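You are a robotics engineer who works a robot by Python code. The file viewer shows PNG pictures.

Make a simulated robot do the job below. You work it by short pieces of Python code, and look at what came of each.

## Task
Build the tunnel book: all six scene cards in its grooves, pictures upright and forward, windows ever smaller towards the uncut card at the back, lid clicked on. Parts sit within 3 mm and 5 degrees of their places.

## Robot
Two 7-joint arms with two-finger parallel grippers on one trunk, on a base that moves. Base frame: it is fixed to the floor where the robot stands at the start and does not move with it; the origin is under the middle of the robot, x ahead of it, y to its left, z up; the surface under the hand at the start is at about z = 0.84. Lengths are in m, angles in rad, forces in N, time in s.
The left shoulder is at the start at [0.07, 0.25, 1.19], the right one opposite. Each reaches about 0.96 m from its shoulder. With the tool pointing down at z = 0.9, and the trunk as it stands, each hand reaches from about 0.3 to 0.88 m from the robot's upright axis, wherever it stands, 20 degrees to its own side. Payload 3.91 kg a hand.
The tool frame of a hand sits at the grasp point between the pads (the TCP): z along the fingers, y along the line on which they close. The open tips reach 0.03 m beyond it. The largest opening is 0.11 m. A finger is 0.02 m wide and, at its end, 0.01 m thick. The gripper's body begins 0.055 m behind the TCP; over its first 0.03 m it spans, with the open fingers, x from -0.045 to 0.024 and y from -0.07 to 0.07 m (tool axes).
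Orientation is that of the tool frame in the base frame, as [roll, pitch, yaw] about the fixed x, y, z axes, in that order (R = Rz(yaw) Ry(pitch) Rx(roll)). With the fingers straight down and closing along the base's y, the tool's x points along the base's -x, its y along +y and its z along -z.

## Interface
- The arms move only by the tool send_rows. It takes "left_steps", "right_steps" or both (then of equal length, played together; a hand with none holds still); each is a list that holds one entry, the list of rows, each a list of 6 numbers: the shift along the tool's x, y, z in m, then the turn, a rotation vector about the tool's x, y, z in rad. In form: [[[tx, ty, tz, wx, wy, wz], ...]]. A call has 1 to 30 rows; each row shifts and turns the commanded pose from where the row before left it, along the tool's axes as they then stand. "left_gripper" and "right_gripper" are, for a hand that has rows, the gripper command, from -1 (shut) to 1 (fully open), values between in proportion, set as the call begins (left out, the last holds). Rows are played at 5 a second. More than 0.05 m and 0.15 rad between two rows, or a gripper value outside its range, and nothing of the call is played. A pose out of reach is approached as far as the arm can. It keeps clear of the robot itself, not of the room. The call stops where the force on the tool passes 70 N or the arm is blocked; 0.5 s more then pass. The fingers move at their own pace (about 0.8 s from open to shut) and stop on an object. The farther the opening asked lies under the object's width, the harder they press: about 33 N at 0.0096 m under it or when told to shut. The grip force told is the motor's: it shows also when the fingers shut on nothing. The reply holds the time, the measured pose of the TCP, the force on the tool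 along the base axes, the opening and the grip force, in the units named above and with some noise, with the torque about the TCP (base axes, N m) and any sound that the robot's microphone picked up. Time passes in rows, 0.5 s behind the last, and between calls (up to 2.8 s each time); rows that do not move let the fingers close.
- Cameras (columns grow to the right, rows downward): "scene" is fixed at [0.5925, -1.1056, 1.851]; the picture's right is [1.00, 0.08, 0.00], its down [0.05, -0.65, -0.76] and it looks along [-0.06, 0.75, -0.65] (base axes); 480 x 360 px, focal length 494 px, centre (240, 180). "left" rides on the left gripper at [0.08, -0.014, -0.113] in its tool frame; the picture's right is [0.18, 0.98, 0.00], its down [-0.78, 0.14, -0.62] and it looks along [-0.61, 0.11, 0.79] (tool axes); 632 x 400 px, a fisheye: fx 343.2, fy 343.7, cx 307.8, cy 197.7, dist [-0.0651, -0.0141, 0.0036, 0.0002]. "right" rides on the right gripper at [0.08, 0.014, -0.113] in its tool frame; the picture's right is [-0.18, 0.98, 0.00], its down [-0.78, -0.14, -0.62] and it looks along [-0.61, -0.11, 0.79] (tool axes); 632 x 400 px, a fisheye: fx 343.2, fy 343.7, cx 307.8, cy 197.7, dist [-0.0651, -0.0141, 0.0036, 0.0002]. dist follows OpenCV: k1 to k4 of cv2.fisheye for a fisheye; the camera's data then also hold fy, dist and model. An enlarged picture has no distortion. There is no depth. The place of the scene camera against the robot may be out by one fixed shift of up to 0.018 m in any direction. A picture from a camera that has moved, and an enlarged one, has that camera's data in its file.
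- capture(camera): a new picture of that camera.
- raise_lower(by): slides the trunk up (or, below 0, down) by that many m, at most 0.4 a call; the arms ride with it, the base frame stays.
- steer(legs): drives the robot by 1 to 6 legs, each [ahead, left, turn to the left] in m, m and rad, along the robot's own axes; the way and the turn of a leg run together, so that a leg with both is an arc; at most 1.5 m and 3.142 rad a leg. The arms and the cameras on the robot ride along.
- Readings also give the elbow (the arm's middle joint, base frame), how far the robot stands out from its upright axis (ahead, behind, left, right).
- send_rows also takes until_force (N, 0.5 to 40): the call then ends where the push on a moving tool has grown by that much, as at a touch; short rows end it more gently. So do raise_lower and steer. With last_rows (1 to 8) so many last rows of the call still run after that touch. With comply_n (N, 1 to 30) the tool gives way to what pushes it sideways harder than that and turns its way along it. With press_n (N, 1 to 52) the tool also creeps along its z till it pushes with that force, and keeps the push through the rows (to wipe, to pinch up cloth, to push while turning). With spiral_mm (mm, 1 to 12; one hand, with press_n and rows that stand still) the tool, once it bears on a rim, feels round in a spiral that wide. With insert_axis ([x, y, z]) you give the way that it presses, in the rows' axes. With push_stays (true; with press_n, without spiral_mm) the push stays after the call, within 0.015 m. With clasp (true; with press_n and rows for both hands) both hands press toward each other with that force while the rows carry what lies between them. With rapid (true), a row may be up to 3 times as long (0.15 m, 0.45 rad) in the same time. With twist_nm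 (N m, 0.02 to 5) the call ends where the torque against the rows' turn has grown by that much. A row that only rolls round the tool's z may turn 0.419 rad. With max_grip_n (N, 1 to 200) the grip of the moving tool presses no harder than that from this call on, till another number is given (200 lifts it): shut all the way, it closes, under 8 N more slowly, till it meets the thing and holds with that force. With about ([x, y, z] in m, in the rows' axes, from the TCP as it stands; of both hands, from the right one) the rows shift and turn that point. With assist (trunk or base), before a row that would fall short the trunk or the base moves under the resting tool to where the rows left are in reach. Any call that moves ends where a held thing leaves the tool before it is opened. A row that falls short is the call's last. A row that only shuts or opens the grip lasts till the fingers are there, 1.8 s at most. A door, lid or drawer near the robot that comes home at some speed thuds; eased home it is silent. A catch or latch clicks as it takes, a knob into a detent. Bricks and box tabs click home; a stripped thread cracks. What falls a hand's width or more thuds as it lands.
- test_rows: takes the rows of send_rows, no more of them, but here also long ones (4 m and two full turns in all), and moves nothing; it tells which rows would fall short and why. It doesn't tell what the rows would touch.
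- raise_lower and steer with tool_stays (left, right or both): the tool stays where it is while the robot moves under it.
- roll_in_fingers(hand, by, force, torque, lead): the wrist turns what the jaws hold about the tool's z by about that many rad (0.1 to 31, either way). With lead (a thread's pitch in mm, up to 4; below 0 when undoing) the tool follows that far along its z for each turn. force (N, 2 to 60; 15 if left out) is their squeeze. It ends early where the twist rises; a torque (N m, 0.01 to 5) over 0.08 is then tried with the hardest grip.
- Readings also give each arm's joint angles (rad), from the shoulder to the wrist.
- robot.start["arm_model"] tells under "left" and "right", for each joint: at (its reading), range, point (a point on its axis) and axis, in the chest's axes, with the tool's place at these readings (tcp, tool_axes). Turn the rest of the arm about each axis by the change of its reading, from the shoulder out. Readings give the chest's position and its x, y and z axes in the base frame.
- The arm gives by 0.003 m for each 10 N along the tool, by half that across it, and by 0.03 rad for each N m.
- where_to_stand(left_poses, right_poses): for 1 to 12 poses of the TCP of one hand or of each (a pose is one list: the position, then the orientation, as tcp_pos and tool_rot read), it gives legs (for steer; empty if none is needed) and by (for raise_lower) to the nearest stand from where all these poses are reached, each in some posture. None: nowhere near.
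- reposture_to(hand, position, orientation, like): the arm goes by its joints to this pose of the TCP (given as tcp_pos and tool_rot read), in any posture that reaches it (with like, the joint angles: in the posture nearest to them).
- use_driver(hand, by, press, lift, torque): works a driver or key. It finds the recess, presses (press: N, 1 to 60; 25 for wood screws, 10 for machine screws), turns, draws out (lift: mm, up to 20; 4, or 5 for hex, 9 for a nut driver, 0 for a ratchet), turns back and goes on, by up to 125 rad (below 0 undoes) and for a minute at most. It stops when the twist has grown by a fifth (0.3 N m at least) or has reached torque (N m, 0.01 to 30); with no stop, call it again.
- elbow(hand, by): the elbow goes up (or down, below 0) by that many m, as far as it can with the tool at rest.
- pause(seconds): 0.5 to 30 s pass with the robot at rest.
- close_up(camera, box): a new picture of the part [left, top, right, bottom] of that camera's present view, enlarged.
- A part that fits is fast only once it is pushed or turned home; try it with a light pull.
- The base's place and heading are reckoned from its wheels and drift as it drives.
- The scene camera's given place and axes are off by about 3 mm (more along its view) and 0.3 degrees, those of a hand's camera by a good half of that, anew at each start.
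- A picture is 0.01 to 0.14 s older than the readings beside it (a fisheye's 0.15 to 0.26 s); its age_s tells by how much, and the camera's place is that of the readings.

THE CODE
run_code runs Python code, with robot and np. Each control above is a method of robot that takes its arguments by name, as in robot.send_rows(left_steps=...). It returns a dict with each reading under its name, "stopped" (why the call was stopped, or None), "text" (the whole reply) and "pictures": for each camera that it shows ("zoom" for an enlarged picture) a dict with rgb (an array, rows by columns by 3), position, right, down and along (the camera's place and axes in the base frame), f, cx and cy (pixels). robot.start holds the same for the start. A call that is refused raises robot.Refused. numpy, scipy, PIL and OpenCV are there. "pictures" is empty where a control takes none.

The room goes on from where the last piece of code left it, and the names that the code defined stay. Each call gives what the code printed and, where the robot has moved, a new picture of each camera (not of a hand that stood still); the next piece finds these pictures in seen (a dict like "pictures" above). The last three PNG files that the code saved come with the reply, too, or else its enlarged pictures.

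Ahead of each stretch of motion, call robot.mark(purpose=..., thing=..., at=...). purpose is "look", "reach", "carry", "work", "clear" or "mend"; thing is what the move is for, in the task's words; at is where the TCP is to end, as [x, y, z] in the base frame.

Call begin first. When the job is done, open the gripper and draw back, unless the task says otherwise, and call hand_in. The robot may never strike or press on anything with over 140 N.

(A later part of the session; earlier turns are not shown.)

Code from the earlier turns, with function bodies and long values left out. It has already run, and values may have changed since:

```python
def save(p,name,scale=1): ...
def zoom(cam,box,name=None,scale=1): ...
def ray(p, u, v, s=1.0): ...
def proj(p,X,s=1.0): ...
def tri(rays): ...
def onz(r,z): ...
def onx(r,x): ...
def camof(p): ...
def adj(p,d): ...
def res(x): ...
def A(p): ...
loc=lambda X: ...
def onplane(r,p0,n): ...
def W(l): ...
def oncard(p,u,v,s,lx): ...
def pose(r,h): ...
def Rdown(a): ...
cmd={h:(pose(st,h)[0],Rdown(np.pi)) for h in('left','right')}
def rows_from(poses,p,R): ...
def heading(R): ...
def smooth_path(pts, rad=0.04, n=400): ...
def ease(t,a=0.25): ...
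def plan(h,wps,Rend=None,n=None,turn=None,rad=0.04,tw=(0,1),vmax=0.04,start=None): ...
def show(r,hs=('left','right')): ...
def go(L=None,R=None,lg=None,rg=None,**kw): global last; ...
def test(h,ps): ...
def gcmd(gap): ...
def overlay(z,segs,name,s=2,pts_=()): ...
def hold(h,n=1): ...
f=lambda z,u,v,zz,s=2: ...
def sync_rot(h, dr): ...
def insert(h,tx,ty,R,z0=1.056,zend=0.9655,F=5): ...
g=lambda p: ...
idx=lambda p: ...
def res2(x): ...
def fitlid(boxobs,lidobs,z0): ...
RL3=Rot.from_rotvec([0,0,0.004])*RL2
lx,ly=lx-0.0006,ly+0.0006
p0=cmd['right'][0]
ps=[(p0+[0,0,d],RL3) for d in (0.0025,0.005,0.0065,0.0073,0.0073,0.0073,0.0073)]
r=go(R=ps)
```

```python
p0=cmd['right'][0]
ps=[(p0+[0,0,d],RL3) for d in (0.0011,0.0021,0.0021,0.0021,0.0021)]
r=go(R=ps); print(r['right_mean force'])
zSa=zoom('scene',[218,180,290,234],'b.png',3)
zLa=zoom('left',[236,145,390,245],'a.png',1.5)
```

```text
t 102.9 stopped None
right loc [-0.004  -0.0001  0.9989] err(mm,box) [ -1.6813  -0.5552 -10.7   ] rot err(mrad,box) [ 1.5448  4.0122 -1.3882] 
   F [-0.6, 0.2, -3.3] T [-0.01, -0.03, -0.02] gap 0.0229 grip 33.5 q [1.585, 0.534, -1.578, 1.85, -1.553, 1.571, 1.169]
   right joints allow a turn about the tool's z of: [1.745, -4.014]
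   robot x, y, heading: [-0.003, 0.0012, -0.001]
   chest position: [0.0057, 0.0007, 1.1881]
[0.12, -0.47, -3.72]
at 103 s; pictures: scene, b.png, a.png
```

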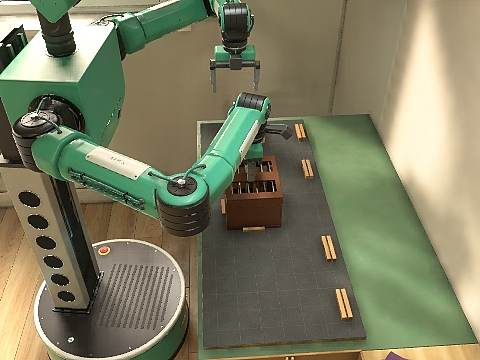

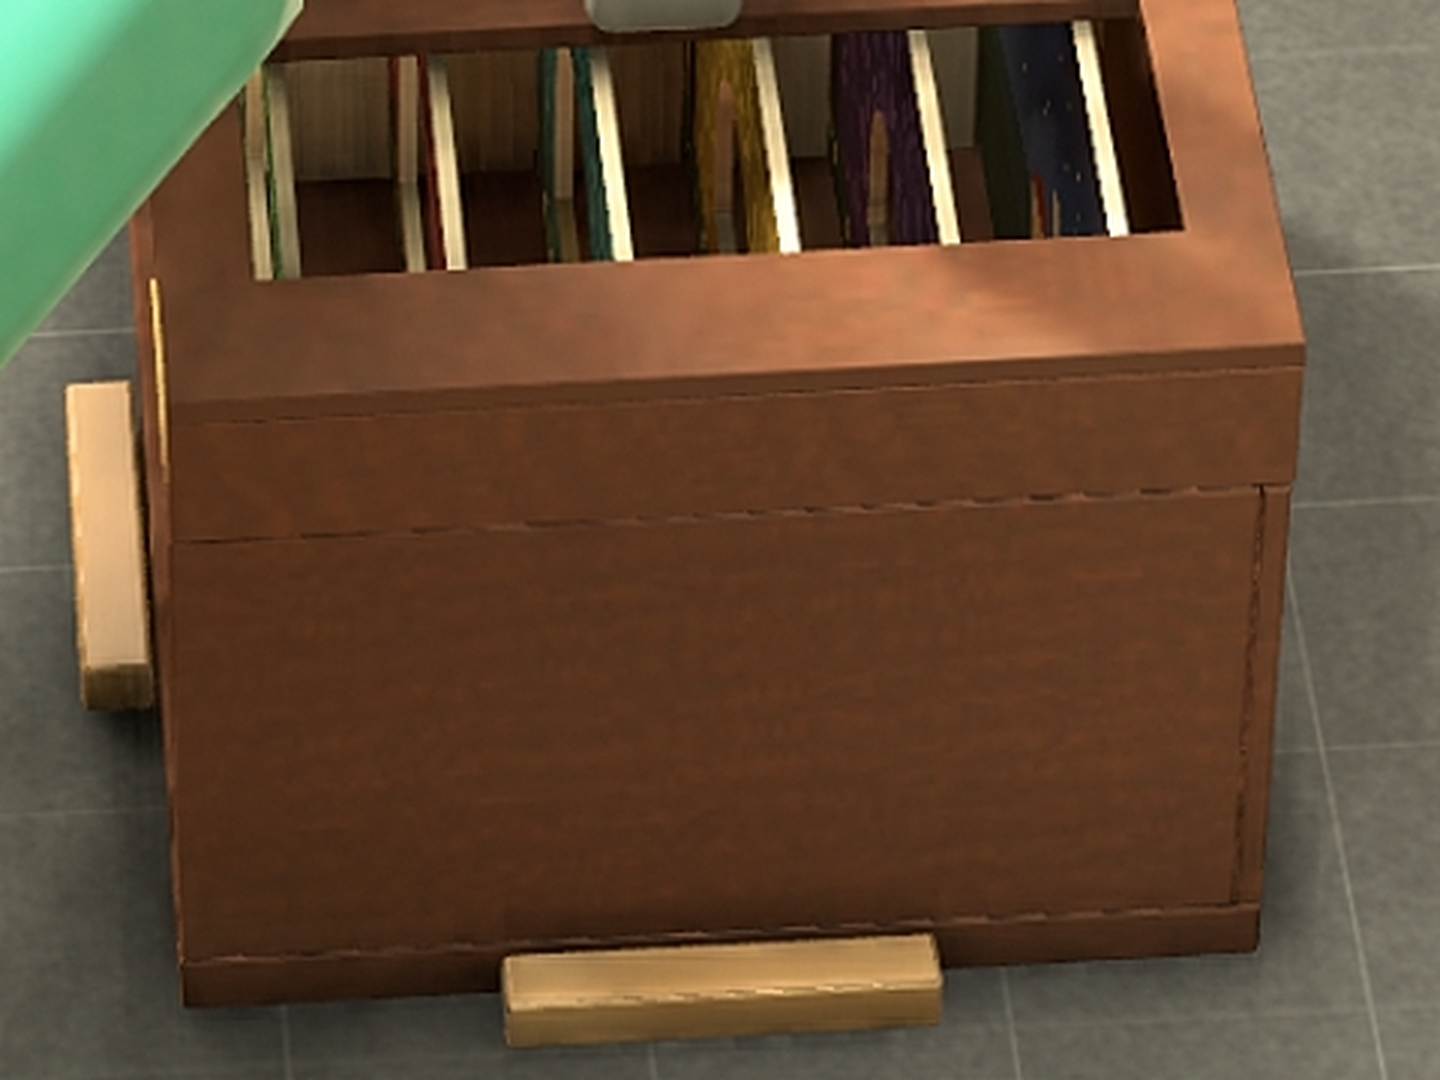

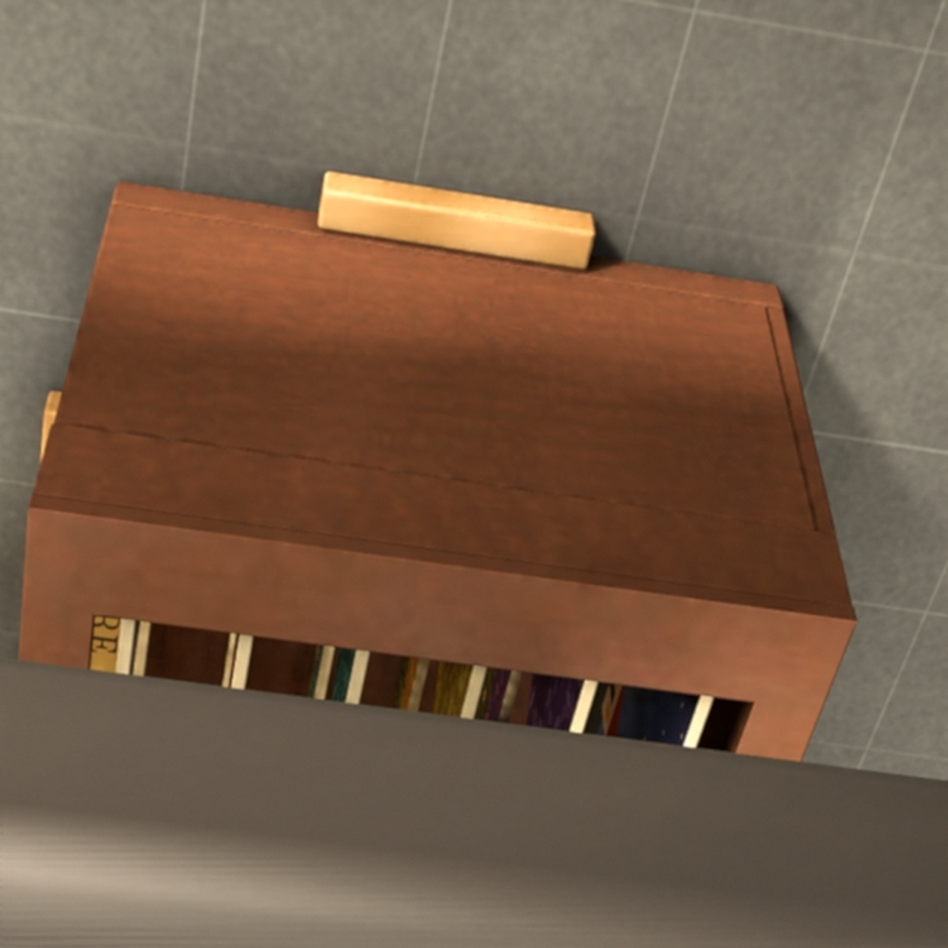

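```python
cmd['right']=(W([lx,ly,1.0005]),RL3)
end=W([-0.09,-0.16,1.13])
robot.mark(purpose='clear',thing='lid of the finished tunnel book',at=list(end))
r=go(R=hold('right',1),rg=gcmd(0.045))
r=go(R=plan('right',[W([lx,ly,1.08]),end],rad=0.04,n=11),rg=1)
zS=zoom('scene',[205,140,305,240],'a.png',2.5)
zL=zoom('left',[236,145,390,245],'b.png',1.5)
zR=zoom('right',[0,0,260,200],'c.png',1.5)
```

```text
t 103.5 stopped None
right loc [-0.0044  0.0013  1.0004] err(mm,box) [-2.0928  0.8162 -0.1   ] rot err(mrad,box) [ 1.5448  4.0122 -1.3882] 
   F [-0.4, 1.0, -0.2] T [-0.01, 0.02, -0.01] gap 0.0447 grip 0.1 q [1.587, 0.532, -1.576, 1.848, -1.55, 1.573, 1.169]
   right joints allow a turn about the tool's z of: [1.745, -4.014]
   robot x, y, heading: [-0.003, 0.0012, -0.001]
   chest position: [0.0053, 0.0009, 1.1883]
t 106.7 stopped None
right loc [-0.0925 -0.1609  1.1297] err(mm,box) [-2.5448 -0.9136 -0.3   ] rot err(mrad,box) [1.5408 4.0138 0.6118] 
   F [0.6, 0.6, -1.0] T [-0.03, 0.0, -0.01] gap 0.1099 grip 0.0 q [1.768, 0.984, -1.412, 2.08, -1.307, 1.798, 0.988]
   right joints allow a turn about the tool's z of: [2.094, -4.014]
   robot x, y, heading: [-0.003, 0.0012, -0.001]
   chest position: [0.0046, -0.0005, 1.1846]
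at 107 s; pictures: scene, right, a.png, b.png, c.png
```

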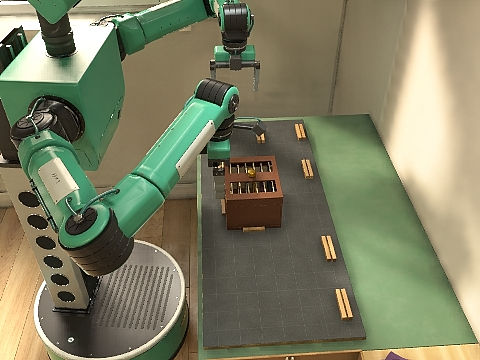

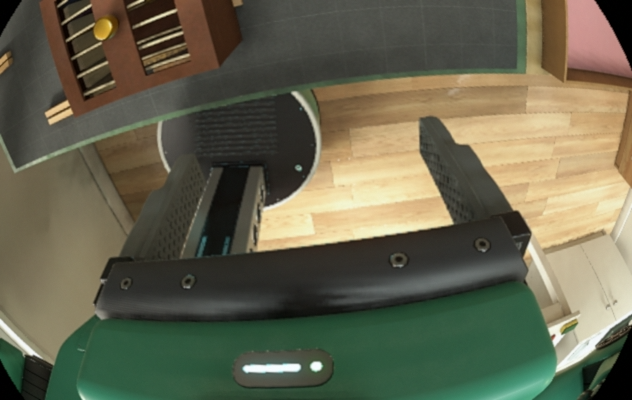

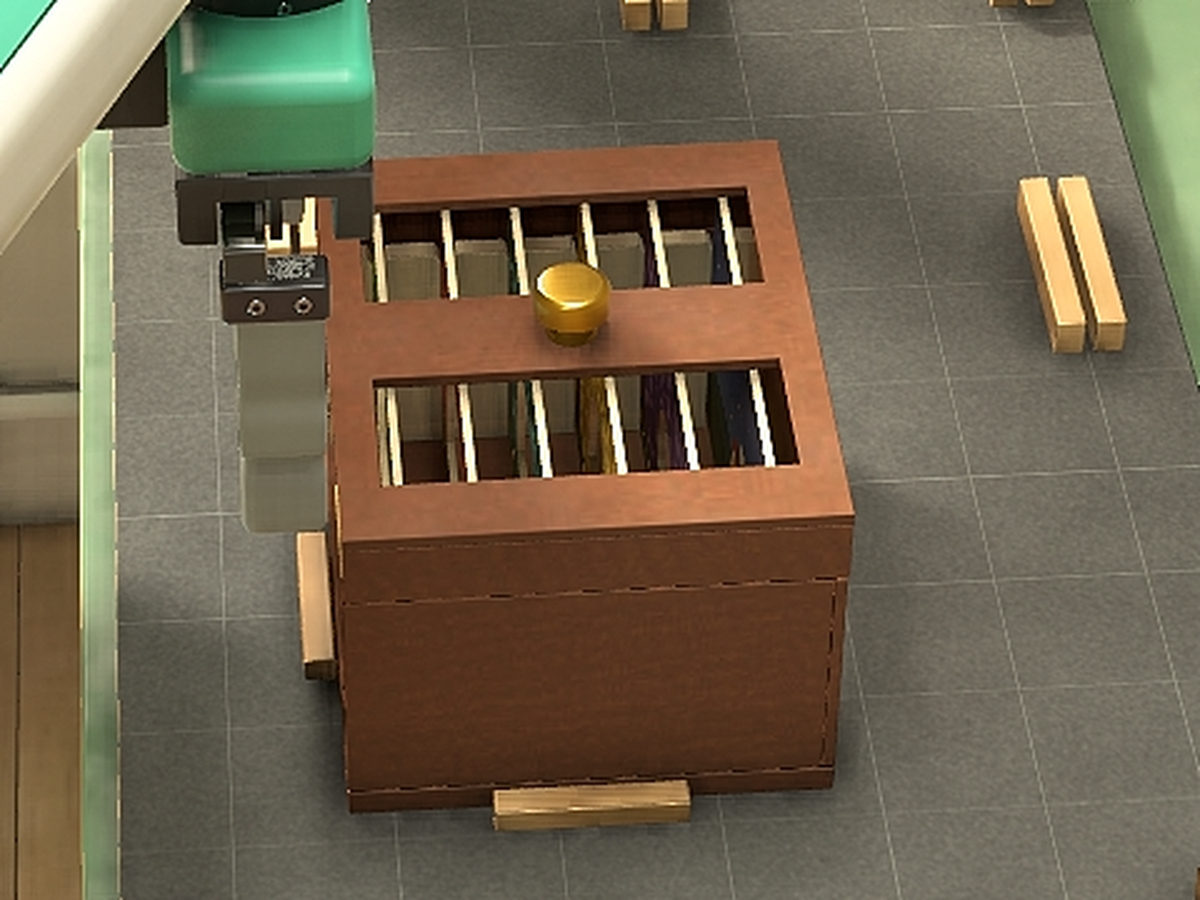

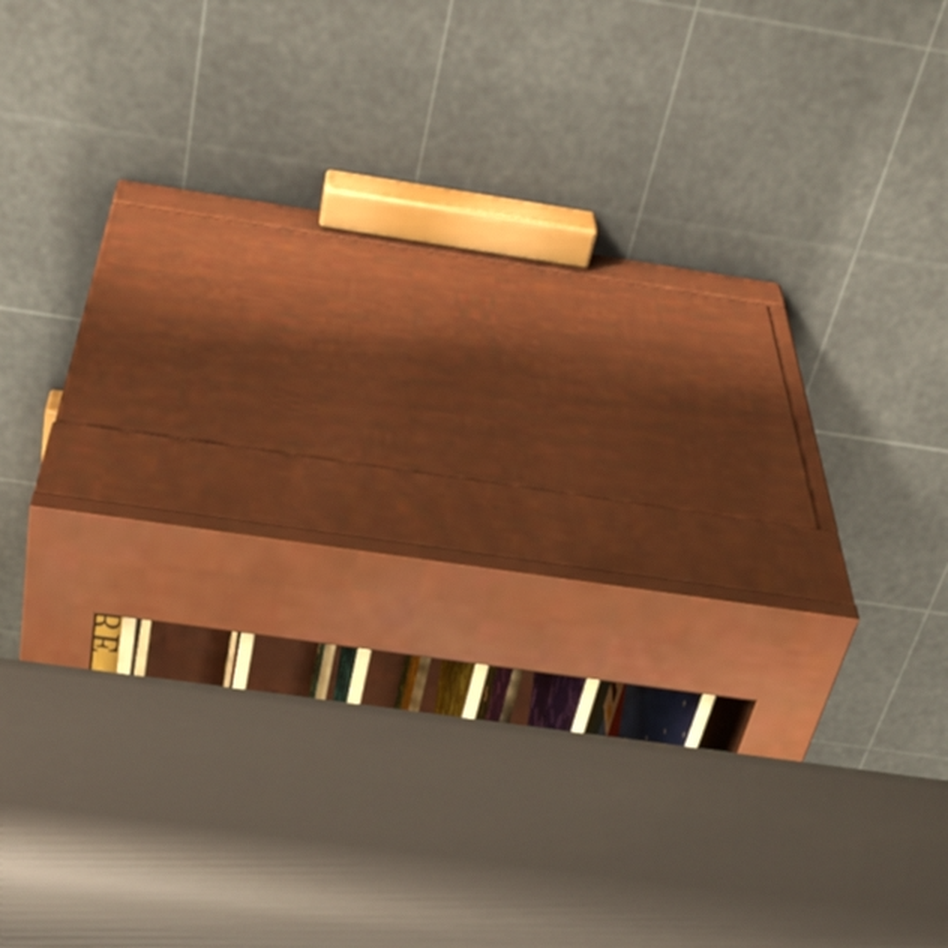

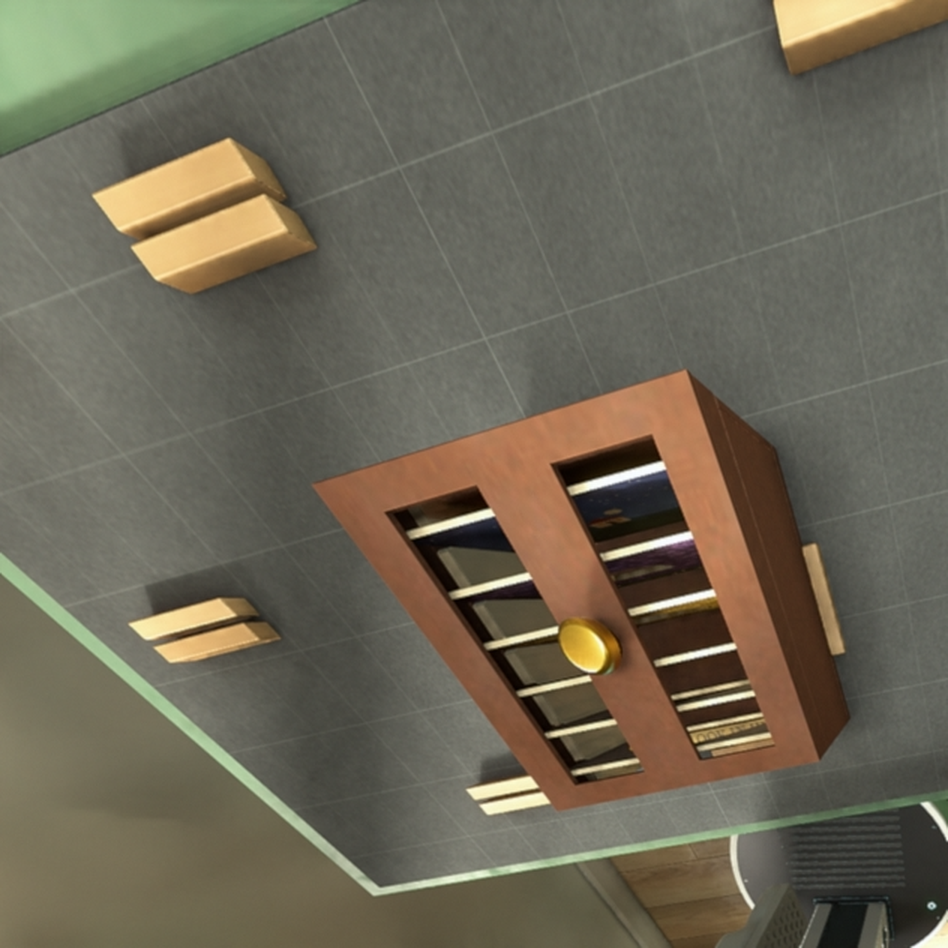

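Request:
hand_in()

```text
Handed in.
```

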